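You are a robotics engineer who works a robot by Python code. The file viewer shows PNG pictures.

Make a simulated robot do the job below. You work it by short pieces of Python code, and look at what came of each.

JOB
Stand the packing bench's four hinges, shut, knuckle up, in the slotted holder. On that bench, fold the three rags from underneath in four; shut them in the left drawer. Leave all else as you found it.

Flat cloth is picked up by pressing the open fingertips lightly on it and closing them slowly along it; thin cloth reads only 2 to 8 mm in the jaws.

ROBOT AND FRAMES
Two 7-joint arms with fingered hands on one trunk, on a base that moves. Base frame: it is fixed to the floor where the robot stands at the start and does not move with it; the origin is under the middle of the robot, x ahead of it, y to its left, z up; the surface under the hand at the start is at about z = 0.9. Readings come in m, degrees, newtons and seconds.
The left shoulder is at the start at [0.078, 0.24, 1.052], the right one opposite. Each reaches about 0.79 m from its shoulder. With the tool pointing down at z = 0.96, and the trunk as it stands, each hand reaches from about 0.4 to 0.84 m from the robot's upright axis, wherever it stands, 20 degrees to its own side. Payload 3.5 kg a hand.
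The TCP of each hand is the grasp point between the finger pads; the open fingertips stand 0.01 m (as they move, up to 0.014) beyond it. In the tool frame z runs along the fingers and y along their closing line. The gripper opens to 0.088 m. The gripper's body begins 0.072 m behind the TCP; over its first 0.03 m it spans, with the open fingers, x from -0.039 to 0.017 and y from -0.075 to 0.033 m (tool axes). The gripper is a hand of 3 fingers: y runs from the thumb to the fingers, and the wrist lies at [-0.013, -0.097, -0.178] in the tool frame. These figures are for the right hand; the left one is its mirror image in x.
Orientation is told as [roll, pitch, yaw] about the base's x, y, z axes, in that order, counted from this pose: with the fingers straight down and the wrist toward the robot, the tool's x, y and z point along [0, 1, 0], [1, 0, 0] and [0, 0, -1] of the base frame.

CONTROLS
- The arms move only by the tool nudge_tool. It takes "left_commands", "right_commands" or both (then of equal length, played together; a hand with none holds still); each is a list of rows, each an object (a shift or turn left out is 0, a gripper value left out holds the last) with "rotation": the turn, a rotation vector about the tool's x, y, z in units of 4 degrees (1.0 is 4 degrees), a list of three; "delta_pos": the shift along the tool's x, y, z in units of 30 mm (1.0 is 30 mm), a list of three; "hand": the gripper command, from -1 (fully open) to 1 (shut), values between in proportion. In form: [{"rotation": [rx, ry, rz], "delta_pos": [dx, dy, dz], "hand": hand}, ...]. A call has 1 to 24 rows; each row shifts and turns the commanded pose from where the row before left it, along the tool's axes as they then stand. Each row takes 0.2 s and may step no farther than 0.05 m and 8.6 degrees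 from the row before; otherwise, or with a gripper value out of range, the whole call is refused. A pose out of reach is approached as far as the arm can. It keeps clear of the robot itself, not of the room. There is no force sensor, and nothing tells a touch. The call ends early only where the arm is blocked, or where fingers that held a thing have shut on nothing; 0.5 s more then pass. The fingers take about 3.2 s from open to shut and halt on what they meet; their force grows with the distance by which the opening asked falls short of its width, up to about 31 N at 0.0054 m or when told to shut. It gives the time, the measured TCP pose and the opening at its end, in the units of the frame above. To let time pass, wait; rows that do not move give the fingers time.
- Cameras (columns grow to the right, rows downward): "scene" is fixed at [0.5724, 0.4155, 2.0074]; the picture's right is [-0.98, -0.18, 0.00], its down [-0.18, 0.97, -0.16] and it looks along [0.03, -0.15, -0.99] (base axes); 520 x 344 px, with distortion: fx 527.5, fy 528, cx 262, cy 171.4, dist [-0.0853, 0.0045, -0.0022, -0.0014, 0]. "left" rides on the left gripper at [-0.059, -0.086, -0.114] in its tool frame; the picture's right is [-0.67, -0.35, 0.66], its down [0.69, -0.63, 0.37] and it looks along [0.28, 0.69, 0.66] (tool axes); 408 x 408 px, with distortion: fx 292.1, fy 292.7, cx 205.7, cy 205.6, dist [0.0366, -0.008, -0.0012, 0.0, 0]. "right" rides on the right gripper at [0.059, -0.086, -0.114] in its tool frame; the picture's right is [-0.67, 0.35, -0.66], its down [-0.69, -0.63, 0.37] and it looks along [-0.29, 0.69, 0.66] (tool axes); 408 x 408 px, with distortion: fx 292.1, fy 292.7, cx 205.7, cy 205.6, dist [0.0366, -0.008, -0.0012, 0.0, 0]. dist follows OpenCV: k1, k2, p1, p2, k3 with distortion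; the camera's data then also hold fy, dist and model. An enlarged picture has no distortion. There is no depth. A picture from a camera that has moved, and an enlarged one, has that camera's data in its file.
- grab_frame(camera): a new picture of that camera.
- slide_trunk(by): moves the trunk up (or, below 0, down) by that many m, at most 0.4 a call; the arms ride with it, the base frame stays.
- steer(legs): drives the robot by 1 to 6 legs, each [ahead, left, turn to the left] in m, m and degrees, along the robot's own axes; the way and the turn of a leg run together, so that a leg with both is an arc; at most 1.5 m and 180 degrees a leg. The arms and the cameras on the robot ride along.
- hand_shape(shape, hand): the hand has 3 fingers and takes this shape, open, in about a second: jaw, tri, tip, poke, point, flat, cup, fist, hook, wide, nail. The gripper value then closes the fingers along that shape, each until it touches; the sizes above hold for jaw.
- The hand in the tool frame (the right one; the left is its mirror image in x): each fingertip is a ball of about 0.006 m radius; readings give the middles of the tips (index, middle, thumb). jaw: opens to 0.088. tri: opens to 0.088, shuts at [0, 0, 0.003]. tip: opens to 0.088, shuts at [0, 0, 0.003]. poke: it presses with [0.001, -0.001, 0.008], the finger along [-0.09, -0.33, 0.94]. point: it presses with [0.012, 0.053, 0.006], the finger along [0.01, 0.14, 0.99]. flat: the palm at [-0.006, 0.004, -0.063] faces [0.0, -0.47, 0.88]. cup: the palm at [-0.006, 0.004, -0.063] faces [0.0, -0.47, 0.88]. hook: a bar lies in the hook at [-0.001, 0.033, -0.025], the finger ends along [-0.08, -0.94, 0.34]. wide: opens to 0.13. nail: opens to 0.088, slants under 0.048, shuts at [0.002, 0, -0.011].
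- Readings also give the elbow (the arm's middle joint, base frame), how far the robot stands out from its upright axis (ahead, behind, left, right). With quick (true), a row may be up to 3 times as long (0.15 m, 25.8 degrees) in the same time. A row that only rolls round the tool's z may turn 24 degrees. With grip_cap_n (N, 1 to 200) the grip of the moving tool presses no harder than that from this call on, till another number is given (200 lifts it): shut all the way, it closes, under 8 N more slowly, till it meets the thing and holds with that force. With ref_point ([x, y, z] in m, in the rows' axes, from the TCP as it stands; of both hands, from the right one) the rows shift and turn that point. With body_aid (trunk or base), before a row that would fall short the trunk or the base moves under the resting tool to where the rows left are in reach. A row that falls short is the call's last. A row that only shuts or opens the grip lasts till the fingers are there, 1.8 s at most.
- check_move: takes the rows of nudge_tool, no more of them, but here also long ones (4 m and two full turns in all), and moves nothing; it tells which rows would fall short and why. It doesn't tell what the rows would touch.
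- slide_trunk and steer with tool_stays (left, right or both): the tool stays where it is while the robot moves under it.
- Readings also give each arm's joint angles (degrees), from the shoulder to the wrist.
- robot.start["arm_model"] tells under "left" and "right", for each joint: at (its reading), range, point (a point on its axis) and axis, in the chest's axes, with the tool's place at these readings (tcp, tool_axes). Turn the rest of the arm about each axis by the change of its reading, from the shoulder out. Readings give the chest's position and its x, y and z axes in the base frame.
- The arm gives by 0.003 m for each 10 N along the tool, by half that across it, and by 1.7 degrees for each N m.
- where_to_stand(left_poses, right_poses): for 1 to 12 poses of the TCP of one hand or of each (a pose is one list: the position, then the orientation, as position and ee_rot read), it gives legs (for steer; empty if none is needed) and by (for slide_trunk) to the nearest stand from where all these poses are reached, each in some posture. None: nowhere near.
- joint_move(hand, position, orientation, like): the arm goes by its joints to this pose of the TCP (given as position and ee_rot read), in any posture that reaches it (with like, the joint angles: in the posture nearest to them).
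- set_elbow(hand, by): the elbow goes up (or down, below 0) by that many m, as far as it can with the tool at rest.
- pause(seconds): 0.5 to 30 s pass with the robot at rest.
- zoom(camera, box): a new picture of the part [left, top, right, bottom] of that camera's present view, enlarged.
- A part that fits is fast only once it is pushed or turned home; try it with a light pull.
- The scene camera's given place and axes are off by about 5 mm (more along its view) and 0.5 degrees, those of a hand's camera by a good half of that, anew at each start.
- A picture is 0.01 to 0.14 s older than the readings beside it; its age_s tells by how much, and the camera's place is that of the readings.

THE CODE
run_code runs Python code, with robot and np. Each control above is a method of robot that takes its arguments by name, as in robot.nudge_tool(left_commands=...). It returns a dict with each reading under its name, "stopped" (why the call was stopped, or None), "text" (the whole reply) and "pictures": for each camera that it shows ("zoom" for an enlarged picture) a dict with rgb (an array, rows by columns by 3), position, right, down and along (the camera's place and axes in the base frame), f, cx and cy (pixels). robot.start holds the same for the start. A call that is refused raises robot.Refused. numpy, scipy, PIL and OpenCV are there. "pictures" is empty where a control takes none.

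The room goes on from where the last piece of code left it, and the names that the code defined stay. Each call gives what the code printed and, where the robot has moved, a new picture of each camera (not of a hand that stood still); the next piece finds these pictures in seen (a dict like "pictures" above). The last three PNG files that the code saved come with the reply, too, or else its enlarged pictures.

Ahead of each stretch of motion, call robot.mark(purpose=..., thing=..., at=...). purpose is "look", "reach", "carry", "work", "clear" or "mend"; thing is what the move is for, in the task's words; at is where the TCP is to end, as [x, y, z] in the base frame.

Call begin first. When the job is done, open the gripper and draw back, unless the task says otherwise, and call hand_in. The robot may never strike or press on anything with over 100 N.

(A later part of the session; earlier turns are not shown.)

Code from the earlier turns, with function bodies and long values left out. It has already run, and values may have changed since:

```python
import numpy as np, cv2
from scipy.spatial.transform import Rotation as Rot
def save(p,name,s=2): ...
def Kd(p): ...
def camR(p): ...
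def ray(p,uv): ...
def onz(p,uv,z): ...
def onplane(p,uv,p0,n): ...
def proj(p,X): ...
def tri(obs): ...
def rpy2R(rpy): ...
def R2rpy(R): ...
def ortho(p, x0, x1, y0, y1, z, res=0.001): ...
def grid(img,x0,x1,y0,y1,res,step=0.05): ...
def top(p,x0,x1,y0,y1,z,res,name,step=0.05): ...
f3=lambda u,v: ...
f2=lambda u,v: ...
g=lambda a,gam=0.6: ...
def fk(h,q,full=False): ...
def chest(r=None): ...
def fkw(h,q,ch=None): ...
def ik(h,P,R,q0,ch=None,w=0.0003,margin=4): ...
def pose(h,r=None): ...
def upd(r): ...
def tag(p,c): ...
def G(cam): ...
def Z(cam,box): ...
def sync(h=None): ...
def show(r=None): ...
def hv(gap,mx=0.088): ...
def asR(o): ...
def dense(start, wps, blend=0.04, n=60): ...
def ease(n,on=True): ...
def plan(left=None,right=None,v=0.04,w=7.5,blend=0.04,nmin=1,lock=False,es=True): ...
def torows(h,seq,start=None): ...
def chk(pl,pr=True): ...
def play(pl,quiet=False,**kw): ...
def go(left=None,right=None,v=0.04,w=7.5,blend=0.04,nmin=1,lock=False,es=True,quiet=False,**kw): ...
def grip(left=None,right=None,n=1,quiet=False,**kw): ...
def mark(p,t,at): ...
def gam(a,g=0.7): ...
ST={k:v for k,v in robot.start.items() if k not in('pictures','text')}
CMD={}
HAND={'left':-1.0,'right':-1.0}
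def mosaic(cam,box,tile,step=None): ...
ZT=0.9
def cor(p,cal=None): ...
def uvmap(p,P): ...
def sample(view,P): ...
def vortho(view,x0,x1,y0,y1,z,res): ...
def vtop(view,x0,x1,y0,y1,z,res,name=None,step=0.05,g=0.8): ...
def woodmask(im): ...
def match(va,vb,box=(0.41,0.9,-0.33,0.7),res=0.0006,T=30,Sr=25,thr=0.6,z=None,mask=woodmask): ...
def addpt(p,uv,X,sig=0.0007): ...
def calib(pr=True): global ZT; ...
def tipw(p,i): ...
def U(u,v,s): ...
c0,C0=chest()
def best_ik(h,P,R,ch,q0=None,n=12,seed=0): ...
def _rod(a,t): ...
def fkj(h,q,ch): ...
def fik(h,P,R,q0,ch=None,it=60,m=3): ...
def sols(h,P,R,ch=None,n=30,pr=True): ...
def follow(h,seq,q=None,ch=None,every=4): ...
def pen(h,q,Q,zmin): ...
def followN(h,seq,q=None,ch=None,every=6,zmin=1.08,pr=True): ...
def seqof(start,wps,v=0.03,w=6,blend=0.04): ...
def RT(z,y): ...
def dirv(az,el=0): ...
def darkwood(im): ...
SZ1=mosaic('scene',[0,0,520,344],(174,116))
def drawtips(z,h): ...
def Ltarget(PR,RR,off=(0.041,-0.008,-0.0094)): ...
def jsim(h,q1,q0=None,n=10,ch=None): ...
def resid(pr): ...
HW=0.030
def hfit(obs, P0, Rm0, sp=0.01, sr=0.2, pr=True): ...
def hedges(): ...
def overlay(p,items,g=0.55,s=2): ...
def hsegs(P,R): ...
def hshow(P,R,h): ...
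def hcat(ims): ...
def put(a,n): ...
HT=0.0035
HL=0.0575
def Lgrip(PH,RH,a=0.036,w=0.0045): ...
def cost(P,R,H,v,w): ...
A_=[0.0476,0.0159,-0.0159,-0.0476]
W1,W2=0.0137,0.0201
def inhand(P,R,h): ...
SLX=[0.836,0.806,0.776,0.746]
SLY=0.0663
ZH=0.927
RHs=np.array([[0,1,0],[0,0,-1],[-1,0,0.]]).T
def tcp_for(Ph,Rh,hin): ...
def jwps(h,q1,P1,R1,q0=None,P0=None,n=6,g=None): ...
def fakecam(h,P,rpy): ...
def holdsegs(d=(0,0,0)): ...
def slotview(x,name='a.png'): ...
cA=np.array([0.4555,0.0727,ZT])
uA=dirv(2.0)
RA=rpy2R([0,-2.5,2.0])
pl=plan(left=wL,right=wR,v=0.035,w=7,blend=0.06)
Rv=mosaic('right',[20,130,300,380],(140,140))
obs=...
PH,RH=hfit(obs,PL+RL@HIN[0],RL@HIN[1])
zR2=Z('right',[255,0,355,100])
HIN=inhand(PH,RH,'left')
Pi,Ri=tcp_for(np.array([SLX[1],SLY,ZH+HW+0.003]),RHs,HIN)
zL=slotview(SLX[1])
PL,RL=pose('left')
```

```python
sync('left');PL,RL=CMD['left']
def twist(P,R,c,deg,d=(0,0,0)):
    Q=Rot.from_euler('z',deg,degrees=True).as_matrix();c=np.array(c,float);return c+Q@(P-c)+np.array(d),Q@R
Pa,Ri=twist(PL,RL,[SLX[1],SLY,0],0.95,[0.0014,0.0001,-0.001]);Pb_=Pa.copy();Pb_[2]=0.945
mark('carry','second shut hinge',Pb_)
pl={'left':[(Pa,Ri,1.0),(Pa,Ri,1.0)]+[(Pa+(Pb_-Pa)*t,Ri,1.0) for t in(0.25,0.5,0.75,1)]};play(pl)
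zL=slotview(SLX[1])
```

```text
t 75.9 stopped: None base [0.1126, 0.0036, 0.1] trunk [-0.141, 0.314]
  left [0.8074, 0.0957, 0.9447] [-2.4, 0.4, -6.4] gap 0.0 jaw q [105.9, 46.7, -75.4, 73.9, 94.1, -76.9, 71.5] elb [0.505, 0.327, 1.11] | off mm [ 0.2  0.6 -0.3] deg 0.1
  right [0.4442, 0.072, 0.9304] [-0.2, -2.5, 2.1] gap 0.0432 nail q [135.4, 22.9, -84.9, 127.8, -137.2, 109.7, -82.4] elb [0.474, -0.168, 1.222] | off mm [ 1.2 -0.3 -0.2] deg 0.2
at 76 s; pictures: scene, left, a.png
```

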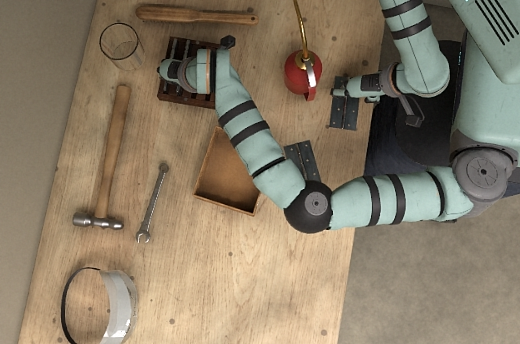

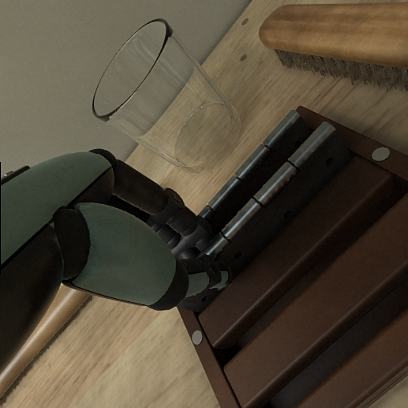

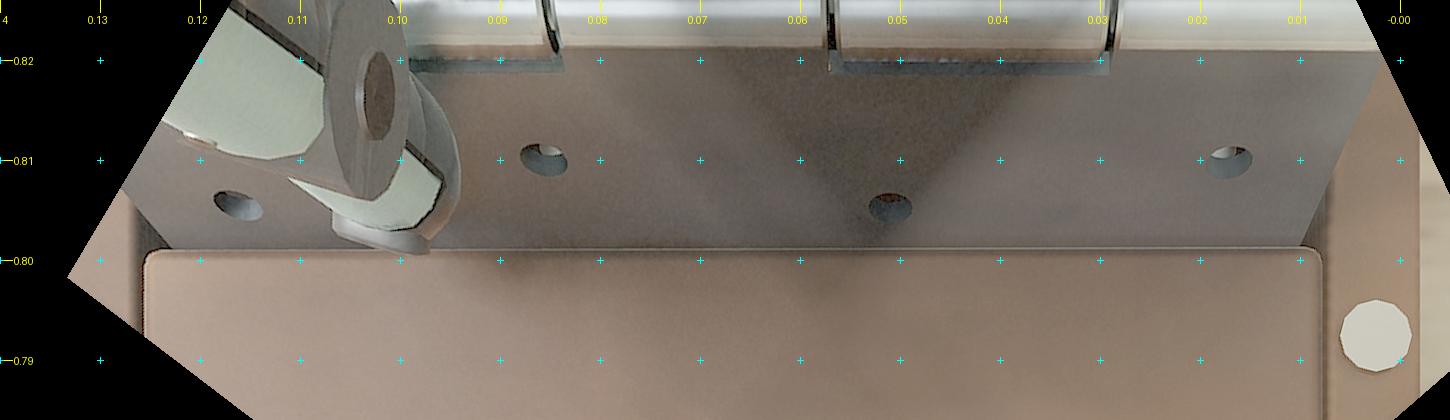

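```python
P,R=CMD['left'];mark('carry','second shut hinge',P-[0,0,0.0068])
go(left=[(P-[0,0,0.0068],)],v=0.003,es=False,quiet=True)
mark('clear','second shut hinge',[0.64,0.26,1.14])
grip(left=hv(0.016),quiet=True);print(ST['left_fingertips'])
sync('right');gA=cA-uA*0.0122;gA[2]=0.8965
go(left=[(P+[-0.001,0,0.035],),([0.76,0.14,1.06],[0,-4,-20]),([0.64,0.26,1.14],[0,-8,-55],hv(0.026))],v=0.035,blend=0.03)
mark('reach','first open hinge',gA)
go(right=[(gA,RA)],v=0.012,quiet=True);print(ST['right_fingertips'])
grip(right=1.0,grip_cap_n=5); print(ST['right_fingertips'])
z=Z('right',[110,160,290,340]);save(gam(z['rgb'],0.55),'a.png',2.3)
```

```text
[[-0.005, 0.0137, 0.0033], [0.0099, 0.0136, 0.0031], [0.0003, -0.0154, 0.0026]]
t 81.2 stopped: None base [0.1126, 0.0036, 0.1] trunk [-0.141, 0.314]
  left [0.6385, 0.2598, 1.1396] [0.2, -8.1, -54.9] gap 0.0246 jaw q [102.2, 88.2, -49.7, 92.8, 148.8, -91.1, 10.1] elb [0.361, 0.485, 1.156] | off mm [-1.5 -0.2 -0.4] deg 0.3
  right [0.4442, 0.072, 0.9304] [-0.2, -2.5, 2.1] gap 0.0432 nail q [135.2, 23.1, -85.0, 127.9, -137.3, 109.6, -82.4] elb [0.475, -0.169, 1.222] | off mm [ 0.6  0.1 -0.1] deg 0.0
[[0.0001, 0.0281, -0.0106], [-0.0081, -0.0023, -0.0402], [0.0002, -0.0282, -0.0107]]
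t 83.8 stopped: None base [0.1125, 0.0036, 0.1] trunk [-0.141, 0.314]
  left [0.6384, 0.2598, 1.1396] [0.2, -8.1, -54.9] gap 0.0246 jaw q [102.4, 88.1, -49.7, 92.7, 148.9, -91.3, 10.3] elb [0.361, 0.485, 1.155] | off mm [-1.6 -0.2 -0.4] deg 0.3
  right [0.4439, 0.0731, 0.8976] [0.3, -2.9, 2.2] gap 0.0269 nail q [132.0, 19.9, -88.6, 128.4, -142.9, 109.6, -78.5] elb [0.483, -0.157, 1.2] | off mm [0.6 0.8 1.1] deg 0.5
[[0.0013, 0.0195, -0.0105], [-0.0081, -0.0023, -0.0445], [0.0017, -0.0215, -0.0107]]
at 84 s; pictures: scene, right, left, a.png
```

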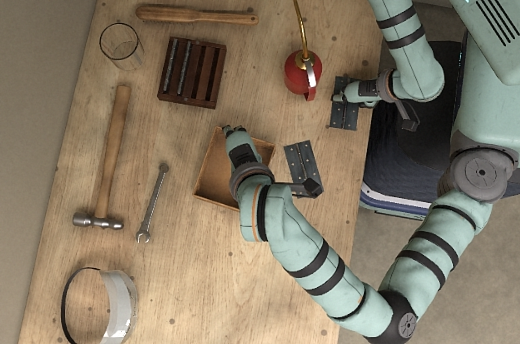

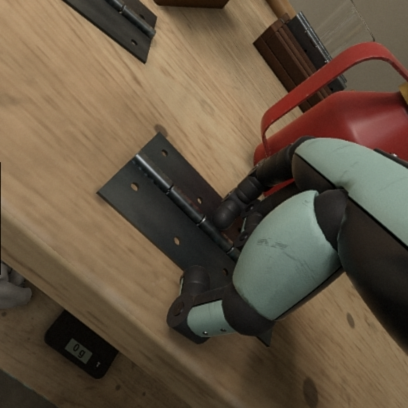

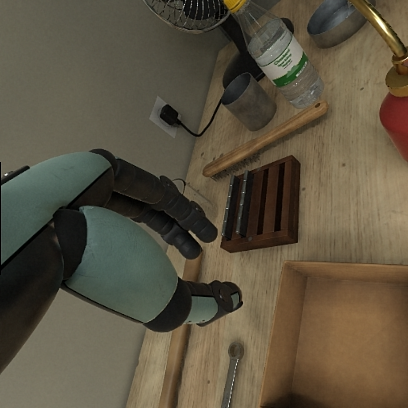

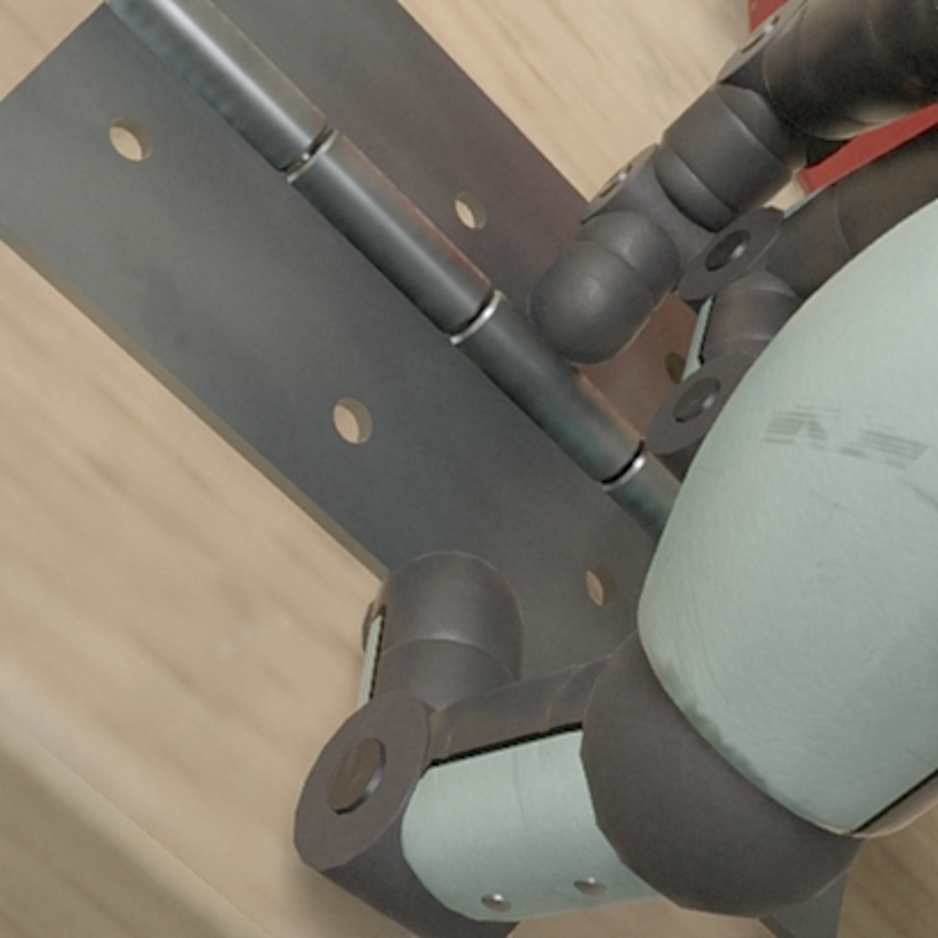

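```python
def about(P,R,c,axis,deg,d=(0,0,0)):
    Q=Rot.from_rotvec(np.array(axis,float)*np.radians(deg)).as_matrix();c=np.array(c,float);return c+Q@(P-c)+np.array(d),Q@R
P,R=CMD['right'];aA=dirv(92.0);D_=aA*0.062
P1=P+D_+[0,0,0.0005];tipI=P1+R@np.array(ST['right_fingertips'][0])
wp=[(P+aA*0.01+[0,0,0.001],R),(P1,R)]+[about(P1,R,tipI,aA,t) for t in(8,16,24,32)]
pl=plan(right=wp,v=0.014,w=4,blend=0.003);print(len(pl['right']));followN('right',pl['right'],every=4);r=chk(pl)
if 'short' not in r['text']:
    mark('work','first open hinge',wp[-1][0]);play(pl);print(ST['right_fingertips'])
    z=Z('right',[80,130,290,340]);save(gam(z['rgb'],0.55),'a.png',2.3);zS=Z('scene',[300,100,387,158]);save(gam(zS['rgb']),'b.png',2)
```

```text
14
    3 [ 140.   12.  -92.  117. -132.   98.  -75.] err 0.0 elb [ 0.45 -0.11  1.22] wr [0.34 0.1  1.07]
    7 [ 135.   14.  -88.  110. -123.   95.  -85.] err 0.0 elb [ 0.47 -0.13  1.2 ] wr [0.37 0.12 1.09]
    11 [ 128.   18.  -84.  103. -111.   93.  -98.] err 0.0 elb [ 0.49 -0.15  1.18] wr [0.43 0.12 1.11]
    13 [ 126.   18.  -83.  101. -107.   94. -102.] err 0.0 elb [ 0.49 -0.15  1.17] wr [0.44 0.12 1.11]
every row is in reach
right fingertips at the last pose, as now bent (base frame): [[0.46, 0.136, 0.909], [0.458, 0.127, 0.95], [0.424, 0.135, 0.929]]
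STOPPED clock: 86.2
left_position: [0.6383, 0.2598, 1.1398]
left_ee_rot: [0.2, -8.1, -54.9]
left_finger_gap: 0.0246
left_shape: jaw
left_fingertips: [[-0.0053, 0.0196, 0.0036], [0.0093, 0.0191, 0.0037], [-0.0011, -0.0191, 0.0034]]
left_joint angles: [102.4, 88.2, -49.7, 92.8, 148.9, -91.3, 10.4]
left_elbow: [0.361, 0.485, 1.155]
right_position: [0.4392, 0.1348, 0.903]
right_ee_rot: [0.5, 12.4, 2.4]
right_finger_gap: 0.0126
right_shape: nail
right_fingertips: [[0.0034, 0.0086, -0.0117], [-0.0066, -0.002, -0.0477], [0.0016, -0.0137, -0.0132]]
right_joint angles: [125.5, 14.9, -80.5, 110.1, -131.0, 106.0, -92.9]
right_elbow: [0.493, -0.14, 1.163]
right joints allow a turn about the tool's z of: [20.0, -80.0]
trunk travel left (down, up): [-0.14, 0.314]
robot x, y, heading: [0.1126, 0.0036, 0.1]
stands out: [0.57, 0.24, 0.55, 0.3]
chest position: [0.1611, 0.0019, 1.0561]
chest axes: [[0.9655, -0.0016, -0.2605], [0.0011, 1.0, -0.0019], [0.2605, 0.0015, 0.9655]]
stopped in row 9 (right hand): the held thing left the tool; the commanded pose is now the measured one
t 86.2 stopped: stopped in row 9 (right hand): the held thing left the tool; the commanded pose is now the measured one base [0.1126, 0.0036, 0.1] trunk [-0.14, 0.314]
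  left [0.6383, 0.2598, 1.1398] [0.2, -8.1, -54.9] gap 0.0246 jaw q [102.4, 88.2, -49.7, 92.8, 148.9, -91.3, 10.4] elb [0.361, 0.485, 1.155] | off mm [-1.7 -0.2 -0.2] deg 0.3
  right [0.4392, 0.1348, 0.903] [0.5, 12.4, 2.4] gap 0.0126 nail q [125.5, 14.9, -80.5, 110.1, -131.0, 106.0, -92.9] elb [0.493, -0.14, 1.163] | off mm [ 1.2  0.7 -5.8] deg 17.1
Traceback (most recent call last):
  File "code56", line 9, in <module>
    mark('work','first open hinge',wp[-1][0]);play(pl);print(ST['right_fingertips'])
                                              ~~~~^^^^
RuntimeError: stopped
at 86 s; pictures: scene, right
```

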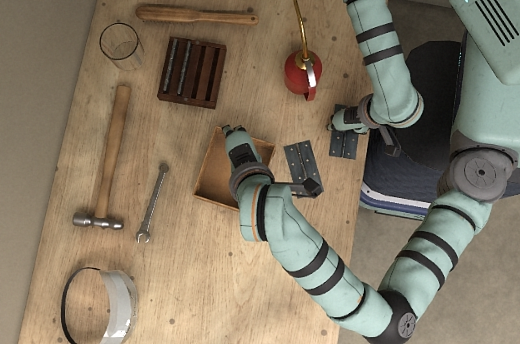

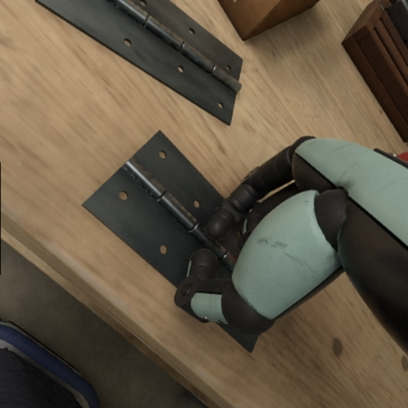

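```python
Rv=mosaic('right',[0,110,300,408],(140,140));a=vtop(Rv,0.37,0.50,0.06,0.21,ZT+0.002,0.00016,step=0.01)
b=vtop(SZ1,0.36,0.44,0.05,0.40,ZT,0.0003,step=0.01)
put(a,'a.png');put(b,'b.png')
z=Z('right',[160,230,240,310]);save(gam(z['rgb'],0.5),'c.png',2)
for i in (0,2): print(tipw(z,i).round(4))
print(ST['stands out'])
```

```text
[0.45   0.1386 0.9126]
[0.4286 0.1358 0.9188]
[0.57, 0.24, 0.55, 0.3]
at 87 s; pictures: a.png, b.png, c.png
```

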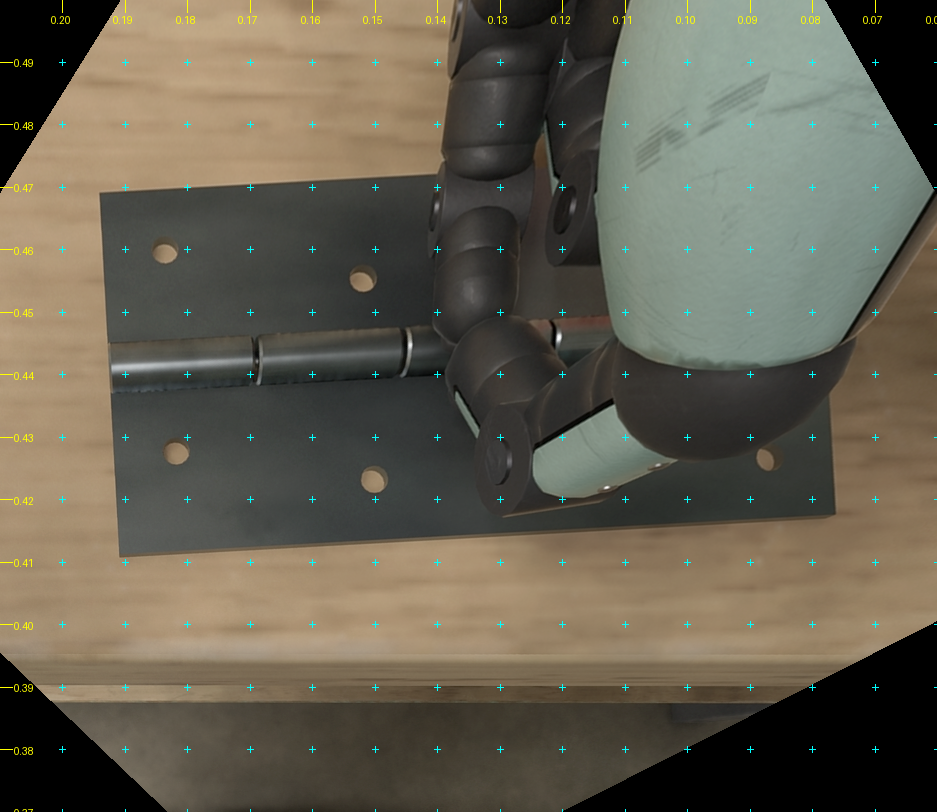

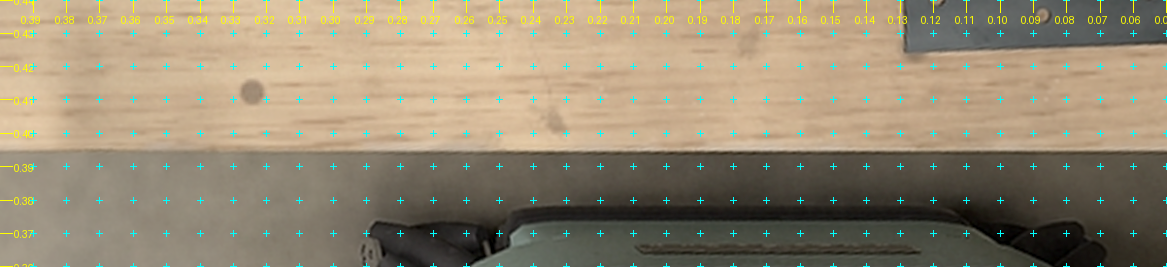

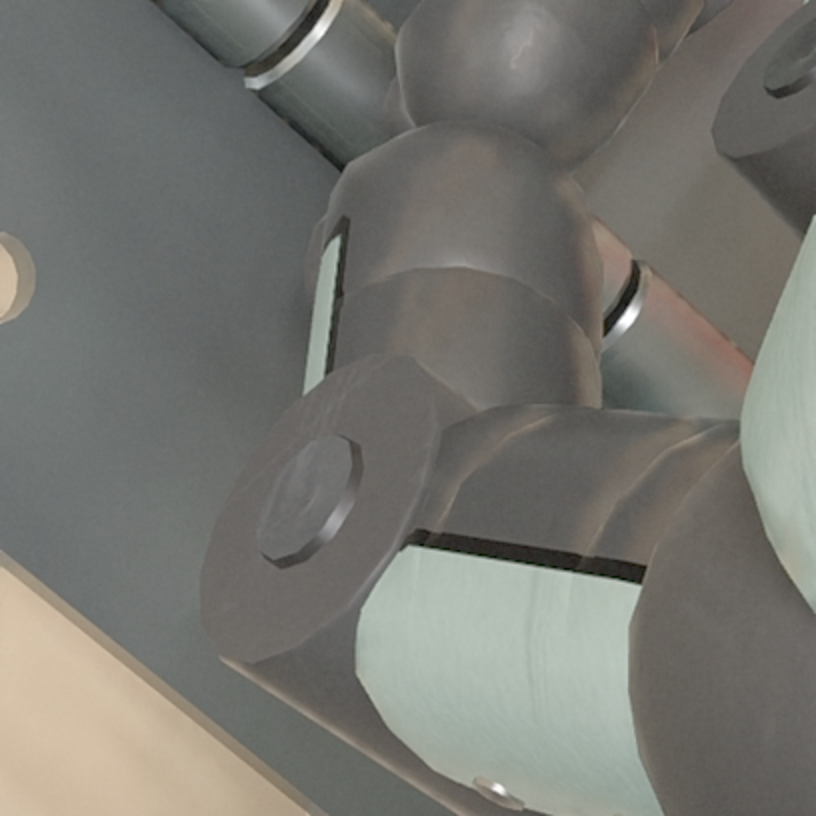

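```python
def nailpose(c,u,thumb,index):
    # thumb,index: ball centres (along u, height over bench) in mm from c; gives TCP, R, hand value
    u=np.array(u,float);a=np.cross([0,0,1.],u)
    T=np.array([c[0],c[1],ZT])+u*thumb[0]/1000+[0,0,thumb[1]/1000];I=np.array([c[0],c[1],ZT])+u*index[0]/1000+[0,0,index[1]/1000]
    y=(I-T)/np.linalg.norm(I-T);R=np.array([a,y,np.cross(a,y)]).T
    return (T+I)/2-R@np.array([0.0005,-0.0005,-0.0108]),R,hv(np.linalg.norm(I-T)-0.013)
def thumbat(th,rho=21.): t=np.radians(th);return(-rho*np.cos(t)-9.1*np.sin(t),3.1+rho*np.sin(t)-9.1*np.cos(t))
for by in(0.05,0.09):
  chb=(c0+[0.0,by,0],C0)
  for y in(0.135,0.27):
    c=[0.408,y];ps=[nailpose(c,[1,0,0],(-36,-11),(7.4,8.2)),nailpose(c,[1,0,0],(-21,-9),(22,10.2))]+[nailpose(c,[1,0,0],thumbat(t),(22,8.2)) for t in(0,30,60,90,110)]+[nailpose(c,[1,0,0],(18,12.5),(47,10))]
    print(by,y);q=fik('right',ps[0][0],ps[0][1],[135,15,-90,115,-140,110,-70],chb)[0]
    followN('right',[(p[0],p[1]) for p in ps],q,chb,every=2)
```

```text
0.05 0.135
    1 [ 146.   10. -109.  121. -150.  102.  -63.] err 0.0 elb [ 0.33 -0.05  1.24] wr [0.25 0.12 1.01]
    3 [ 140.   21. -102.  116. -130.   86.  -76.] err 0.0 elb [ 0.35 -0.11  1.24] wr [0.3  0.12 1.07]
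    5 [ 130.   28.  -95.   99.  -99.   82. -109.] err 0.0 elb [ 0.38 -0.15  1.2 ] wr [0.4  0.12 1.11]
    7 [ 136.   25. -101.  108. -121.   81.  -89.] err 0.0 elb [ 0.37 -0.13  1.22] wr [0.36 0.12 1.09]
0.05 0.27
    1 [ 146.   -9. -103.   87. -140.   98.  -77.] err 0.0 elb [0.29 0.03 1.19] wr [0.25 0.26 1.01]
    3 [ 136.   -1.  -93.   83. -130.   95.  -93.] err 0.0 elb [ 0.34 -0.01  1.17] wr [0.3  0.26 1.07]
    5 [ 129.    1.  -88.   64. -104.   94. -121.] err 0.0 elb [ 0.36 -0.02  1.15] wr [0.4  0.26 1.11]
    7 [ 136.    1.  -96.   74. -116.   86. -102.] err 0.0 elb [ 0.34 -0.02  1.18] wr [0.36 0.26 1.09]
0.09 0.135
    1 [ 145.   15. -112.  129. -154.  103.  -59.] err 0.0 elb [ 0.33 -0.03  1.24] wr [0.25 0.12 1.01]
    3 [ 141.   28. -105.  124. -133.   84.  -74.] err 0.0 elb [ 0.35 -0.1   1.25] wr [0.3  0.12 1.07]
    5 [ 131.   35.  -99.  107.  -98.   79. -108.] err 0.0 elb [ 0.38 -0.14  1.21] wr [0.4  0.12 1.11]
    7 [ 140.   31. -107.  115. -119.   74.  -85.] err 0.0 elb [ 0.36 -0.12  1.25] wr [0.36 0.12 1.09]
0.09 0.27
    1 [ 146.   -3. -104.   98. -143.   99.  -72.] err 0.0 elb [0.3  0.05 1.21] wr [0.25 0.26 1.01]
    3 [ 138.    6.  -96.   94. -129.   91.  -87.] err 0.0 elb [0.34 0.   1.2 ] wr [0.3  0.26 1.07]
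    5 [ 128.   10.  -89.   76. -104.   92. -116.] err 0.0 elb [ 0.37 -0.02  1.16] wr [0.4  0.26 1.11]
    7 [ 133.    9.  -94.   86. -122.   89.  -99.] err 0.0 elb [ 0.36 -0.01  1.18] wr [0.36 0.26 1.09]
at 87 s; pictures: none, as the robot has not moved
```

```python
mark('mend','first open hinge',ST['right_position'])
r=upd(robot.steer(legs=[[-0.11,0.05,0]],tool_stays='right'));sync();show();print(ST['right_fingertips'],ST['chest position'])
Rv=mosaic('right',[0,110,300,408],(140,140));vtop(Rv,0.37,0.50,0.06,0.21,ZT+0.002,0.00016,'a.png',step=0.01);
```

```text
t 89.8 stopped: None base [-0.0051, 0.0528, 0.0] trunk [-0.14, 0.315]
  left [0.5276, 0.3095, 1.1395] [0.2, -8.1, -54.9] gap 0.0246 jaw q [102.5, 88.1, -49.7, 92.7, 149.0, -91.4, 10.4] elb [0.25, 0.535, 1.155] | off mm [0. 0. 0.] deg 0.0
  right [0.438, 0.1343, 0.9029] [0.5, 12.4, 2.4] gap 0.0 nail q [120.1, 28.4, -84.3, 105.2, -130.4, 98.0, -107.6] elb [0.398, -0.165, 1.154] | off mm [0. 0. 0.] deg 0.0
[[0.0039, 0.002, -0.011], [-0.0067, -0.0027, -0.0442], [0.0013, -0.0071, -0.0123]] [0.0503, 0.0515, 1.0556]
at 90 s; pictures: scene, right, left, a.png
```

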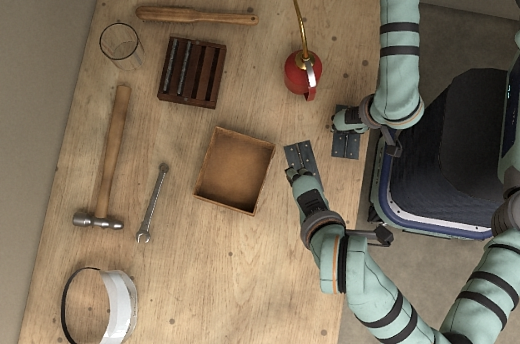

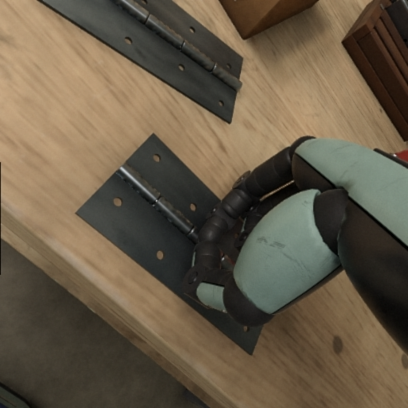

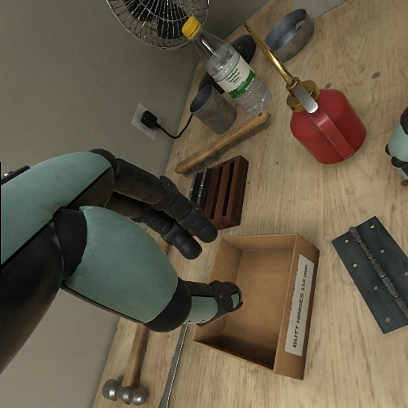

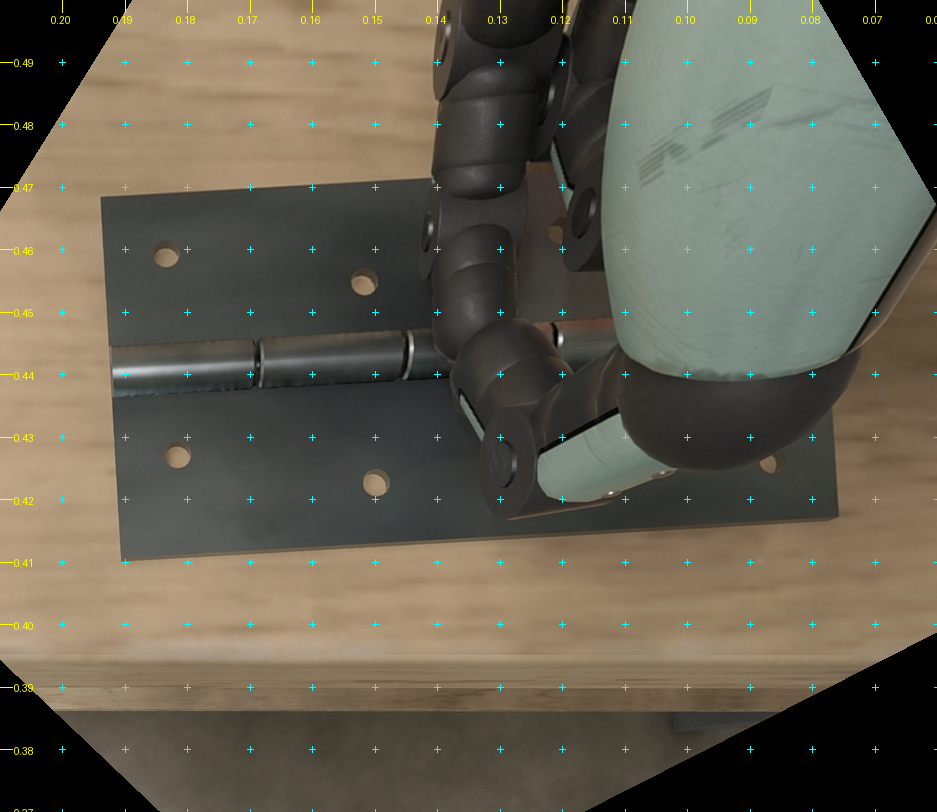

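```python
HAND['right']=1.0
c1=np.array([0.4425,0.1335]);XE=0.408;c2=np.array([XE,0.1325]);ux=np.array([1.,0,0])
wp=[nailpose(c1,ux,(-37,16),(14,11.5)),nailpose(c1,ux,(-43.5,7.5),(8.5,7.6)),nailpose(c1+(c2-c1)*0.55,ux,(-44.5,7.0),(7.2,7.6)),nailpose(c2,ux,(-41,-11.5),(7.2,7.8))]
pl=plan(right=wp,v=0.008,w=4,blend=0.002);print(len(pl['right']));r=chk(pl)
if 'short' not in r['text']:
    mark('work','first open hinge',wp[-1][0]);play(pl,grip_cap_n=10);print(ST['right_fingertips'])
    Rv=mosaic('right',[0,110,300,408],(140,140));vtop(Rv,0.36,0.47,0.06,0.21,ZT+0.002,0.00016,'a.png',step=0.01)
    for i in (0,2): print(tipw(Rv[0],i).round(4))
```

```text
17
every row is in reach
right fingertips at the last pose, as now bent (base frame): [[0.393, 0.136, 0.9], [0.376, 0.125, 0.929], [0.384, 0.133, 0.898]]
t 93.7 stopped: None base [-0.0049, 0.0527, 0.0] trunk [-0.14, 0.315]
  left [0.5271, 0.3095, 1.1397] [0.2, -8.1, -54.9] gap 0.0246 jaw q [102.6, 88.1, -49.7, 92.7, 149.0, -91.5, 10.5] elb [0.251, 0.535, 1.155] | off mm [-0.5  0.   0.2] deg 0.0
  right [0.3958, 0.1319, 0.8896] [-0.2, -22.1, 0.2] gap 0.0403 nail q [139.4, 12.2, -102.4, 123.5, -156.8, 113.0, -71.1] elb [0.348, -0.063, 1.213] | off mm [ 0.2 -0.1  0.7] deg 0.4
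[[0.0001, 0.0261, -0.0109], [-0.007, -0.0029, -0.0408], [0.0011, -0.0258, -0.0115]]
[0.4159 0.1321 0.9095]
[0.3676 0.1329 0.8905]
at 94 s; pictures: scene, right, a.png
```

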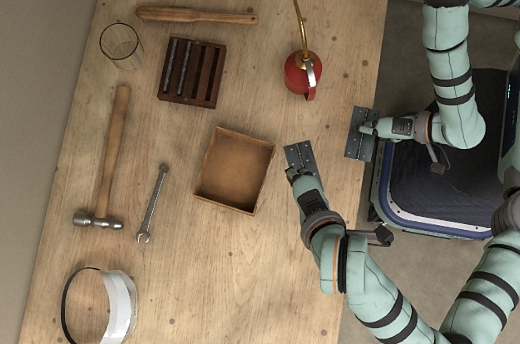

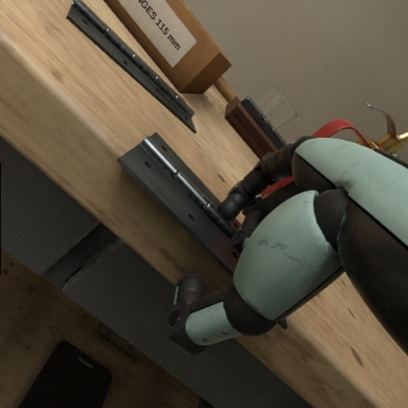

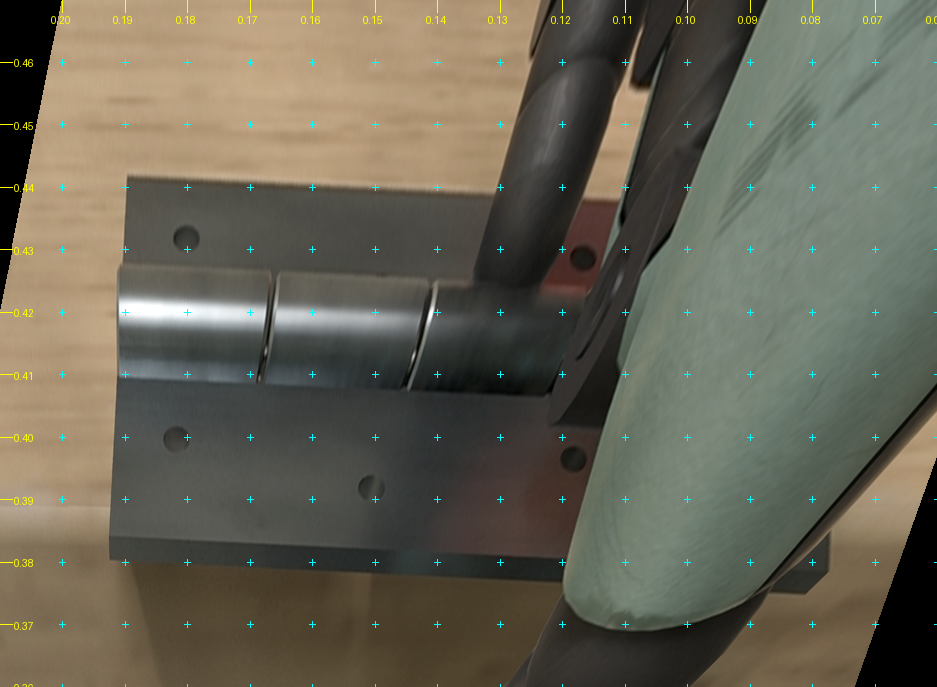

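```python
cF=np.array([0.410,0.1325]);uF=dirv(-2.8)
wp=[nailpose(cF,uF,(-40,-10.5),(9,10.3)),nailpose(cF,uF,(-23,-9.5),(22,10.3)),nailpose(cF,uF,thumbat(0,22.5),(22,7.3))]+[nailpose(cF,uF,thumbat(t,22),(22,7.0)) for t in(15,30,45,60)]
pl=plan(right=wp,v=0.006,w=4.5,blend=0.002);print(len(pl['right']));r=chk(pl)
if 'short' not in r['text']:
    mark('work','first open hinge',wp[-1][0]);play(pl);print(ST['right_fingertips'])
    z=Z('right',[70,110,300,340]);save(gam(z['rgb'],0.55),'a.png',2.3);zS=Z('scene',[310,100,397,165]);save(gam(zS['rgb']),'b.png',2)
    for i in (0,2): print(tipw(z,i).round(4))
```

```text
13
every row is in reach
right fingertips at the last pose, as now bent (base frame): [[0.437, 0.13, 0.907], [0.416, 0.124, 0.942], [0.386, 0.134, 0.92]]
t 97.0 stopped: None base [-0.0049, 0.0527, 0.0] trunk [-0.14, 0.315]
  left [0.5268, 0.3095, 1.1398] [0.2, -8.1, -54.9] gap 0.0246 jaw q [102.4, 88.2, -49.7, 92.7, 148.9, -91.3, 10.3] elb [0.25, 0.535, 1.155] | off mm [-0.8  0.   0.3] deg 0.0
  right [0.4095, 0.1325, 0.9055] [0.4, 14.1, -2.8] gap 0.029 nail q [128.4, 27.8, -90.7, 108.3, -119.8, 91.5, -95.8] elb [0.383, -0.152, 1.193] | off mm [0.2 0.5 3.1] deg 0.6
[[0.0005, 0.0195, -0.0126], [-0.007, -0.0029, -0.0408], [0.0, -0.022, -0.0115]]
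[0.4315 0.1318 0.913 ]
[0.391  0.1333 0.922 ]
at 97 s; pictures: scene, right, a.png, b.png
```

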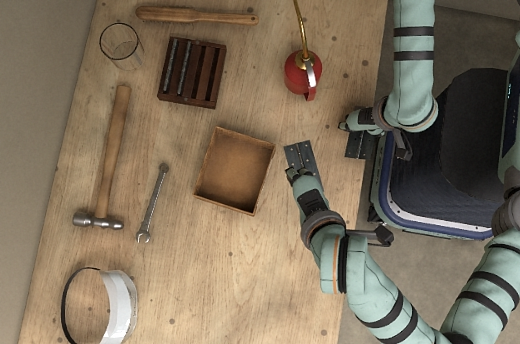

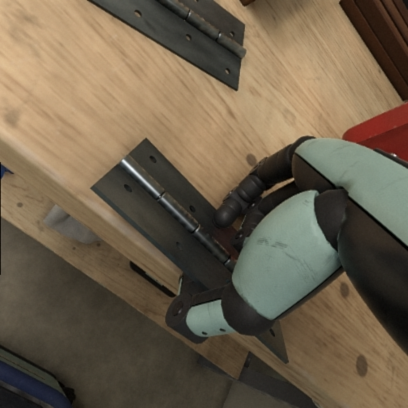

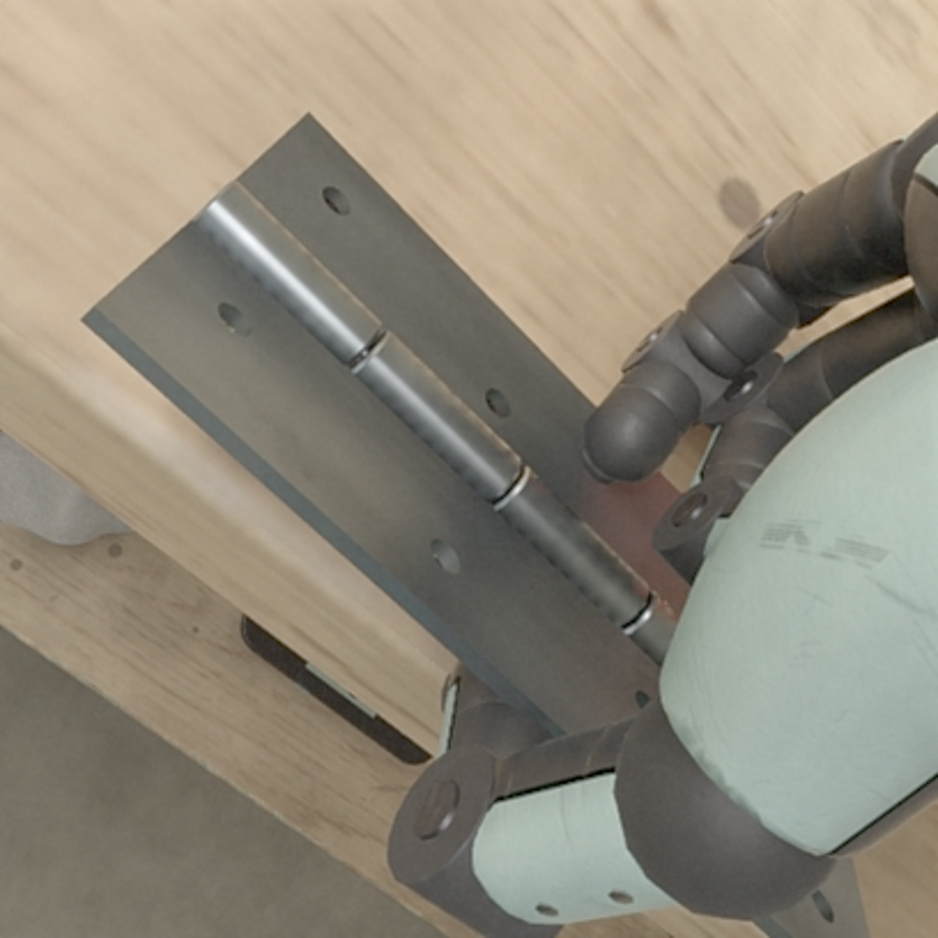

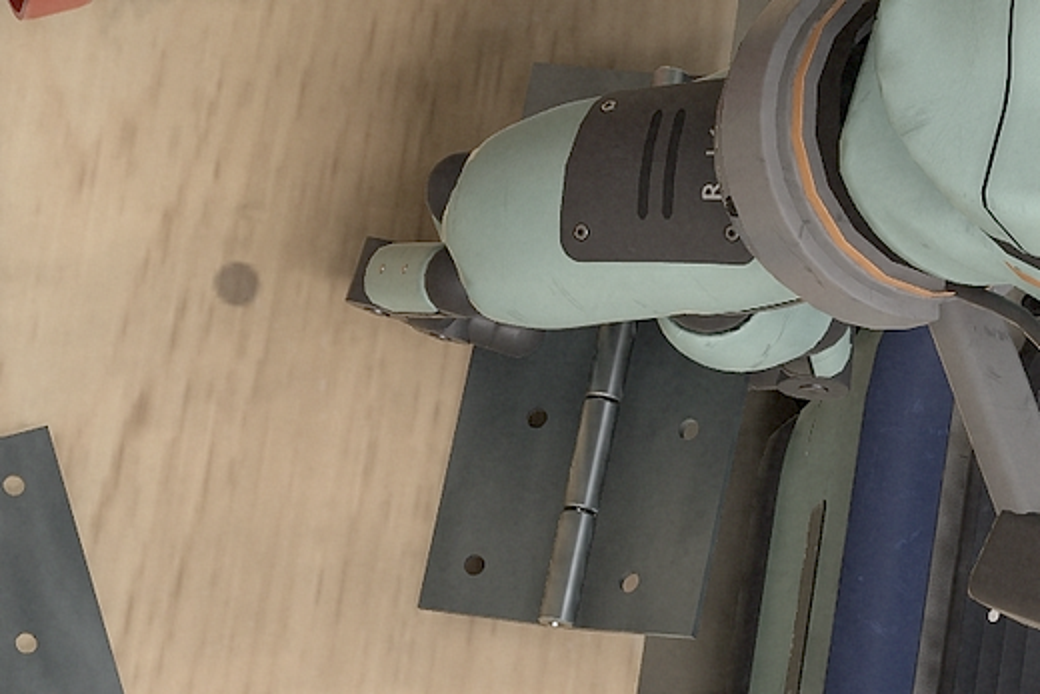

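```python
cz,cs=cor(z),cor(zS)
Xf,e1=tri([(cz,U(308,113,2.3)),(cs,U(419,607,2))]);Xn,e2=tri([(cz,U(97,308,2.3)),(cs,U(693,634,2))])
hf,e3=tri([(cz,U(335,200,2.3)),(cs,U(474,565,2))]);hn,e4=tri([(cz,U(234,318,2.3)),(cs,U(630,582,2))])
hf2,_=tri([(cz,U(498,402,2.3)),(cs,U(537,418,2))]);hn2,_=tri([(cz,U(444,555,2.3)),(cs,U(689,429,2))])
for n,X in(('far corner',Xf),('far hole',hf),('far hole2',hf2),('near hole',hn),('near hole2',hn2),('near corner',Xn)): print(n,(X-[0,0,ZT]).round(4))
print(e1,e2,np.linalg.norm(Xf-Xn))
```

```text
far corner [0.4402 0.1901 0.0029]
far hole [0.4312 0.1808 0.0068]
far hole2 [0.4237 0.1499 0.0097]
near hole [0.4029 0.1825 0.0241]
near hole2 [0.3965 0.1514 0.0271]
near corner [0.3911 0.1927 0.0341]
[9.828104497126536e-06, 9.828104497109345e-06] [2.5092864614809645e-05, 2.5092864614856676e-05] 0.05828886873160623
at 97 s; pictures: none, as the robot has not moved
```

```python
cF=np.array([0.408,0.1325])
wp=[nailpose(cF,uF,thumbat(8,22),(21,9.5)),nailpose(cF,uF,thumbat(8,22),(14.5,10)),nailpose(cF,uF,thumbat(8,22),(14.5,4.5))]+[nailpose(cF,uF,thumbat(t,r_),(14.5,4.5)) for t,r_ in((20,22),(35,22),(50,22),(65,21.5))]
pl=plan(right=wp,v=0.005,w=4.5,blend=0.001);print(len(pl['right']));r=chk(pl)
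if 'short' not in r['text']:
    mark('work','first open hinge',wp[-1][0]);play(pl);print(ST['right_fingertips'])
    z=Z('right',[70,110,300,340]);save(gam(z['rgb'],0.55),'a.png',2.3);zS=Z('scene',[310,100,397,165]);save(gam(zS['rgb']),'b.png',2)
    for i in (0,2): print(tipw(z,i).round(4))
```

```text
19
every row is in reach
right fingertips at the last pose, as now bent (base frame): [[0.424, 0.132, 0.905], [0.415, 0.124, 0.94], [0.387, 0.134, 0.921]]
t 101.3 stopped: None base [-0.0049, 0.0527, 0.0] trunk [-0.14, 0.315]
  left [0.527, 0.3097, 1.1397] [0.2, -8.1, -54.9] gap 0.0246 jaw q [102.5, 88.2, -49.7, 92.7, 149.0, -91.4, 10.3] elb [0.25, 0.535, 1.155] | off mm [-0.6  0.2  0.2] deg 0.0
  right [0.4037, 0.1323, 0.9058] [0.3, 23.6, -2.9] gap 0.0173 nail q [125.3, 28.8, -88.4, 103.9, -111.7, 91.5, -103.3] elb [0.39, -0.161, 1.179] | off mm [1.1 0.  3.6] deg 0.6
[[0.0022, 0.0128, -0.0124], [-0.0068, -0.0041, -0.0471], [0.0016, -0.0156, -0.0125]]
[0.4205 0.1336 0.912 ]
[0.3945 0.1343 0.9235]
at 101 s; pictures: scene, right, a.png, b.png
```

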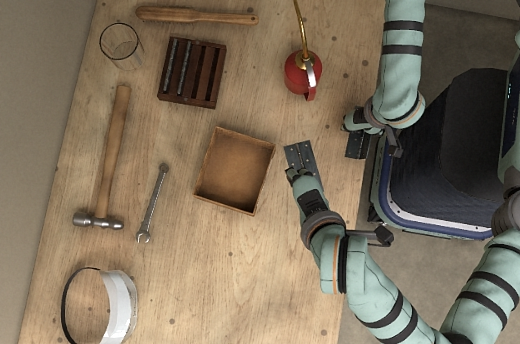

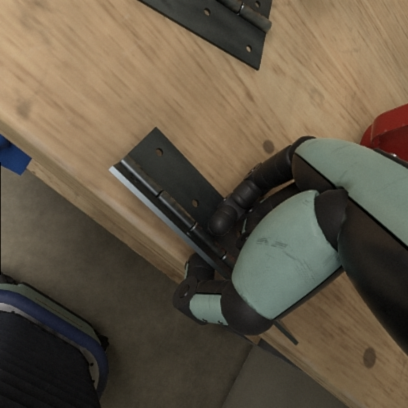

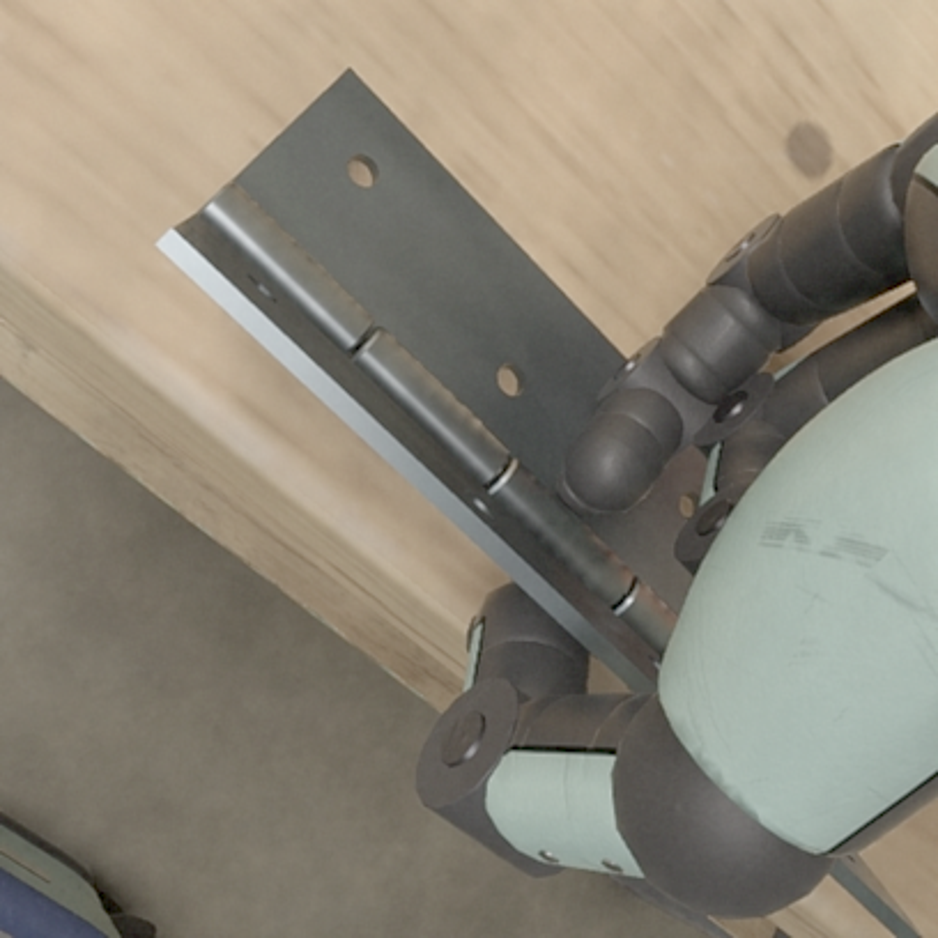

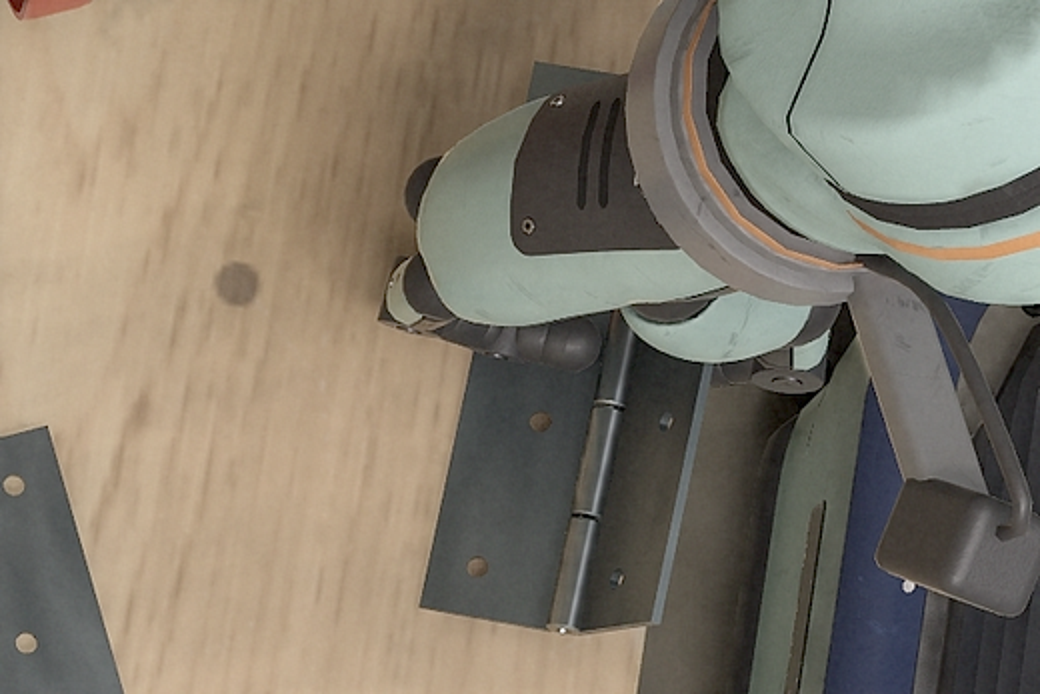

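```python
cz,cs=cor(z),cor(zS)
for n,a,b in(('far corner',(350,67),(420,607)),('far hole',(362,171),(477,567)),('far hole2',(510,380),(540,422)),('near corner in',(174,229),(653,623)),('near corner out',(155,244),(661,624)),('idx DIP',(628,368),(497,356)),('thumb IP',(462,739),(787,378))):
    X,e=tri([(cz,U(*a,2.3)),(cs,U(*b,2))]);print(n,(X-[0,0,ZT]).round(4),round(e[0],4),(z['R'].T@(X-z['tcp'])).round(4))
```

```text
far corner [0.4401 0.1901 0.0034] 0.0001 [ 0.0596  0.0313 -0.0115]
far hole [0.4303 0.1807 0.005 ] 0.0001 [ 0.0497  0.0222 -0.0092]
far hole2 [0.4225 0.1497 0.006 ] 0.0003 [ 0.0184  0.016  -0.0078]
near corner in [0.3998 0.1924 0.0381] 0.0003 [ 0.06   -0.0195 -0.027 ]
near corner out [0.398  0.1925 0.0374] 0.0 [ 0.0599 -0.0209 -0.0257]
idx DIP [0.4334 0.1387 0.0095] 0.0003 [ 0.008   0.0251 -0.0157]
thumb IP [0.3806 0.1399 0.0333] 0.0008 [ 0.0065 -0.0328 -0.0164]
at 101 s; pictures: none, as the robot has not moved
```

```python
P,R=CMD['right'];P2=P+R[:,1]*0.0045
mark('work','first open hinge',P2)
go(right=[(P2,R,hv(0.011))],nmin=4,es=False);print(ST['right_fingertips'])
z=Z('right',[70,110,300,340]);save(gam(z['rgb'],0.55),'a.png',2.3);zS=Z('scene',[310,100,397,165]);save(gam(zS['rgb']),'b.png',2)
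for i in (0,2): print(tipw(z,i).round(4))
```

```text
t 102.6 stopped: None base [-0.0049, 0.0527, 0.0] trunk [-0.14, 0.315]
  left [0.5266, 0.3097, 1.1399] [0.2, -8.1, -54.9] gap 0.0246 jaw q [102.4, 88.1, -49.7, 92.6, 149.0, -91.4, 10.3] elb [0.25, 0.535, 1.155] | off mm [-1.   0.2  0.4] deg 0.0
  right [0.4073, 0.1325, 0.9043] [0.3, 23.6, -3.0] gap 0.0115 nail q [125.1, 28.7, -88.6, 103.1, -111.7, 91.2, -103.8] elb [0.39, -0.161, 1.177] | off mm [0.6 0.4 3.9] deg 0.7
[[0.0025, 0.0067, -0.0141], [-0.0068, -0.0029, -0.0456], [0.0017, -0.012, -0.0117]]
[0.4192 0.1343 0.9146]
[0.4011 0.1345 0.9198]
at 103 s; pictures: scene, right, a.png, b.png
```

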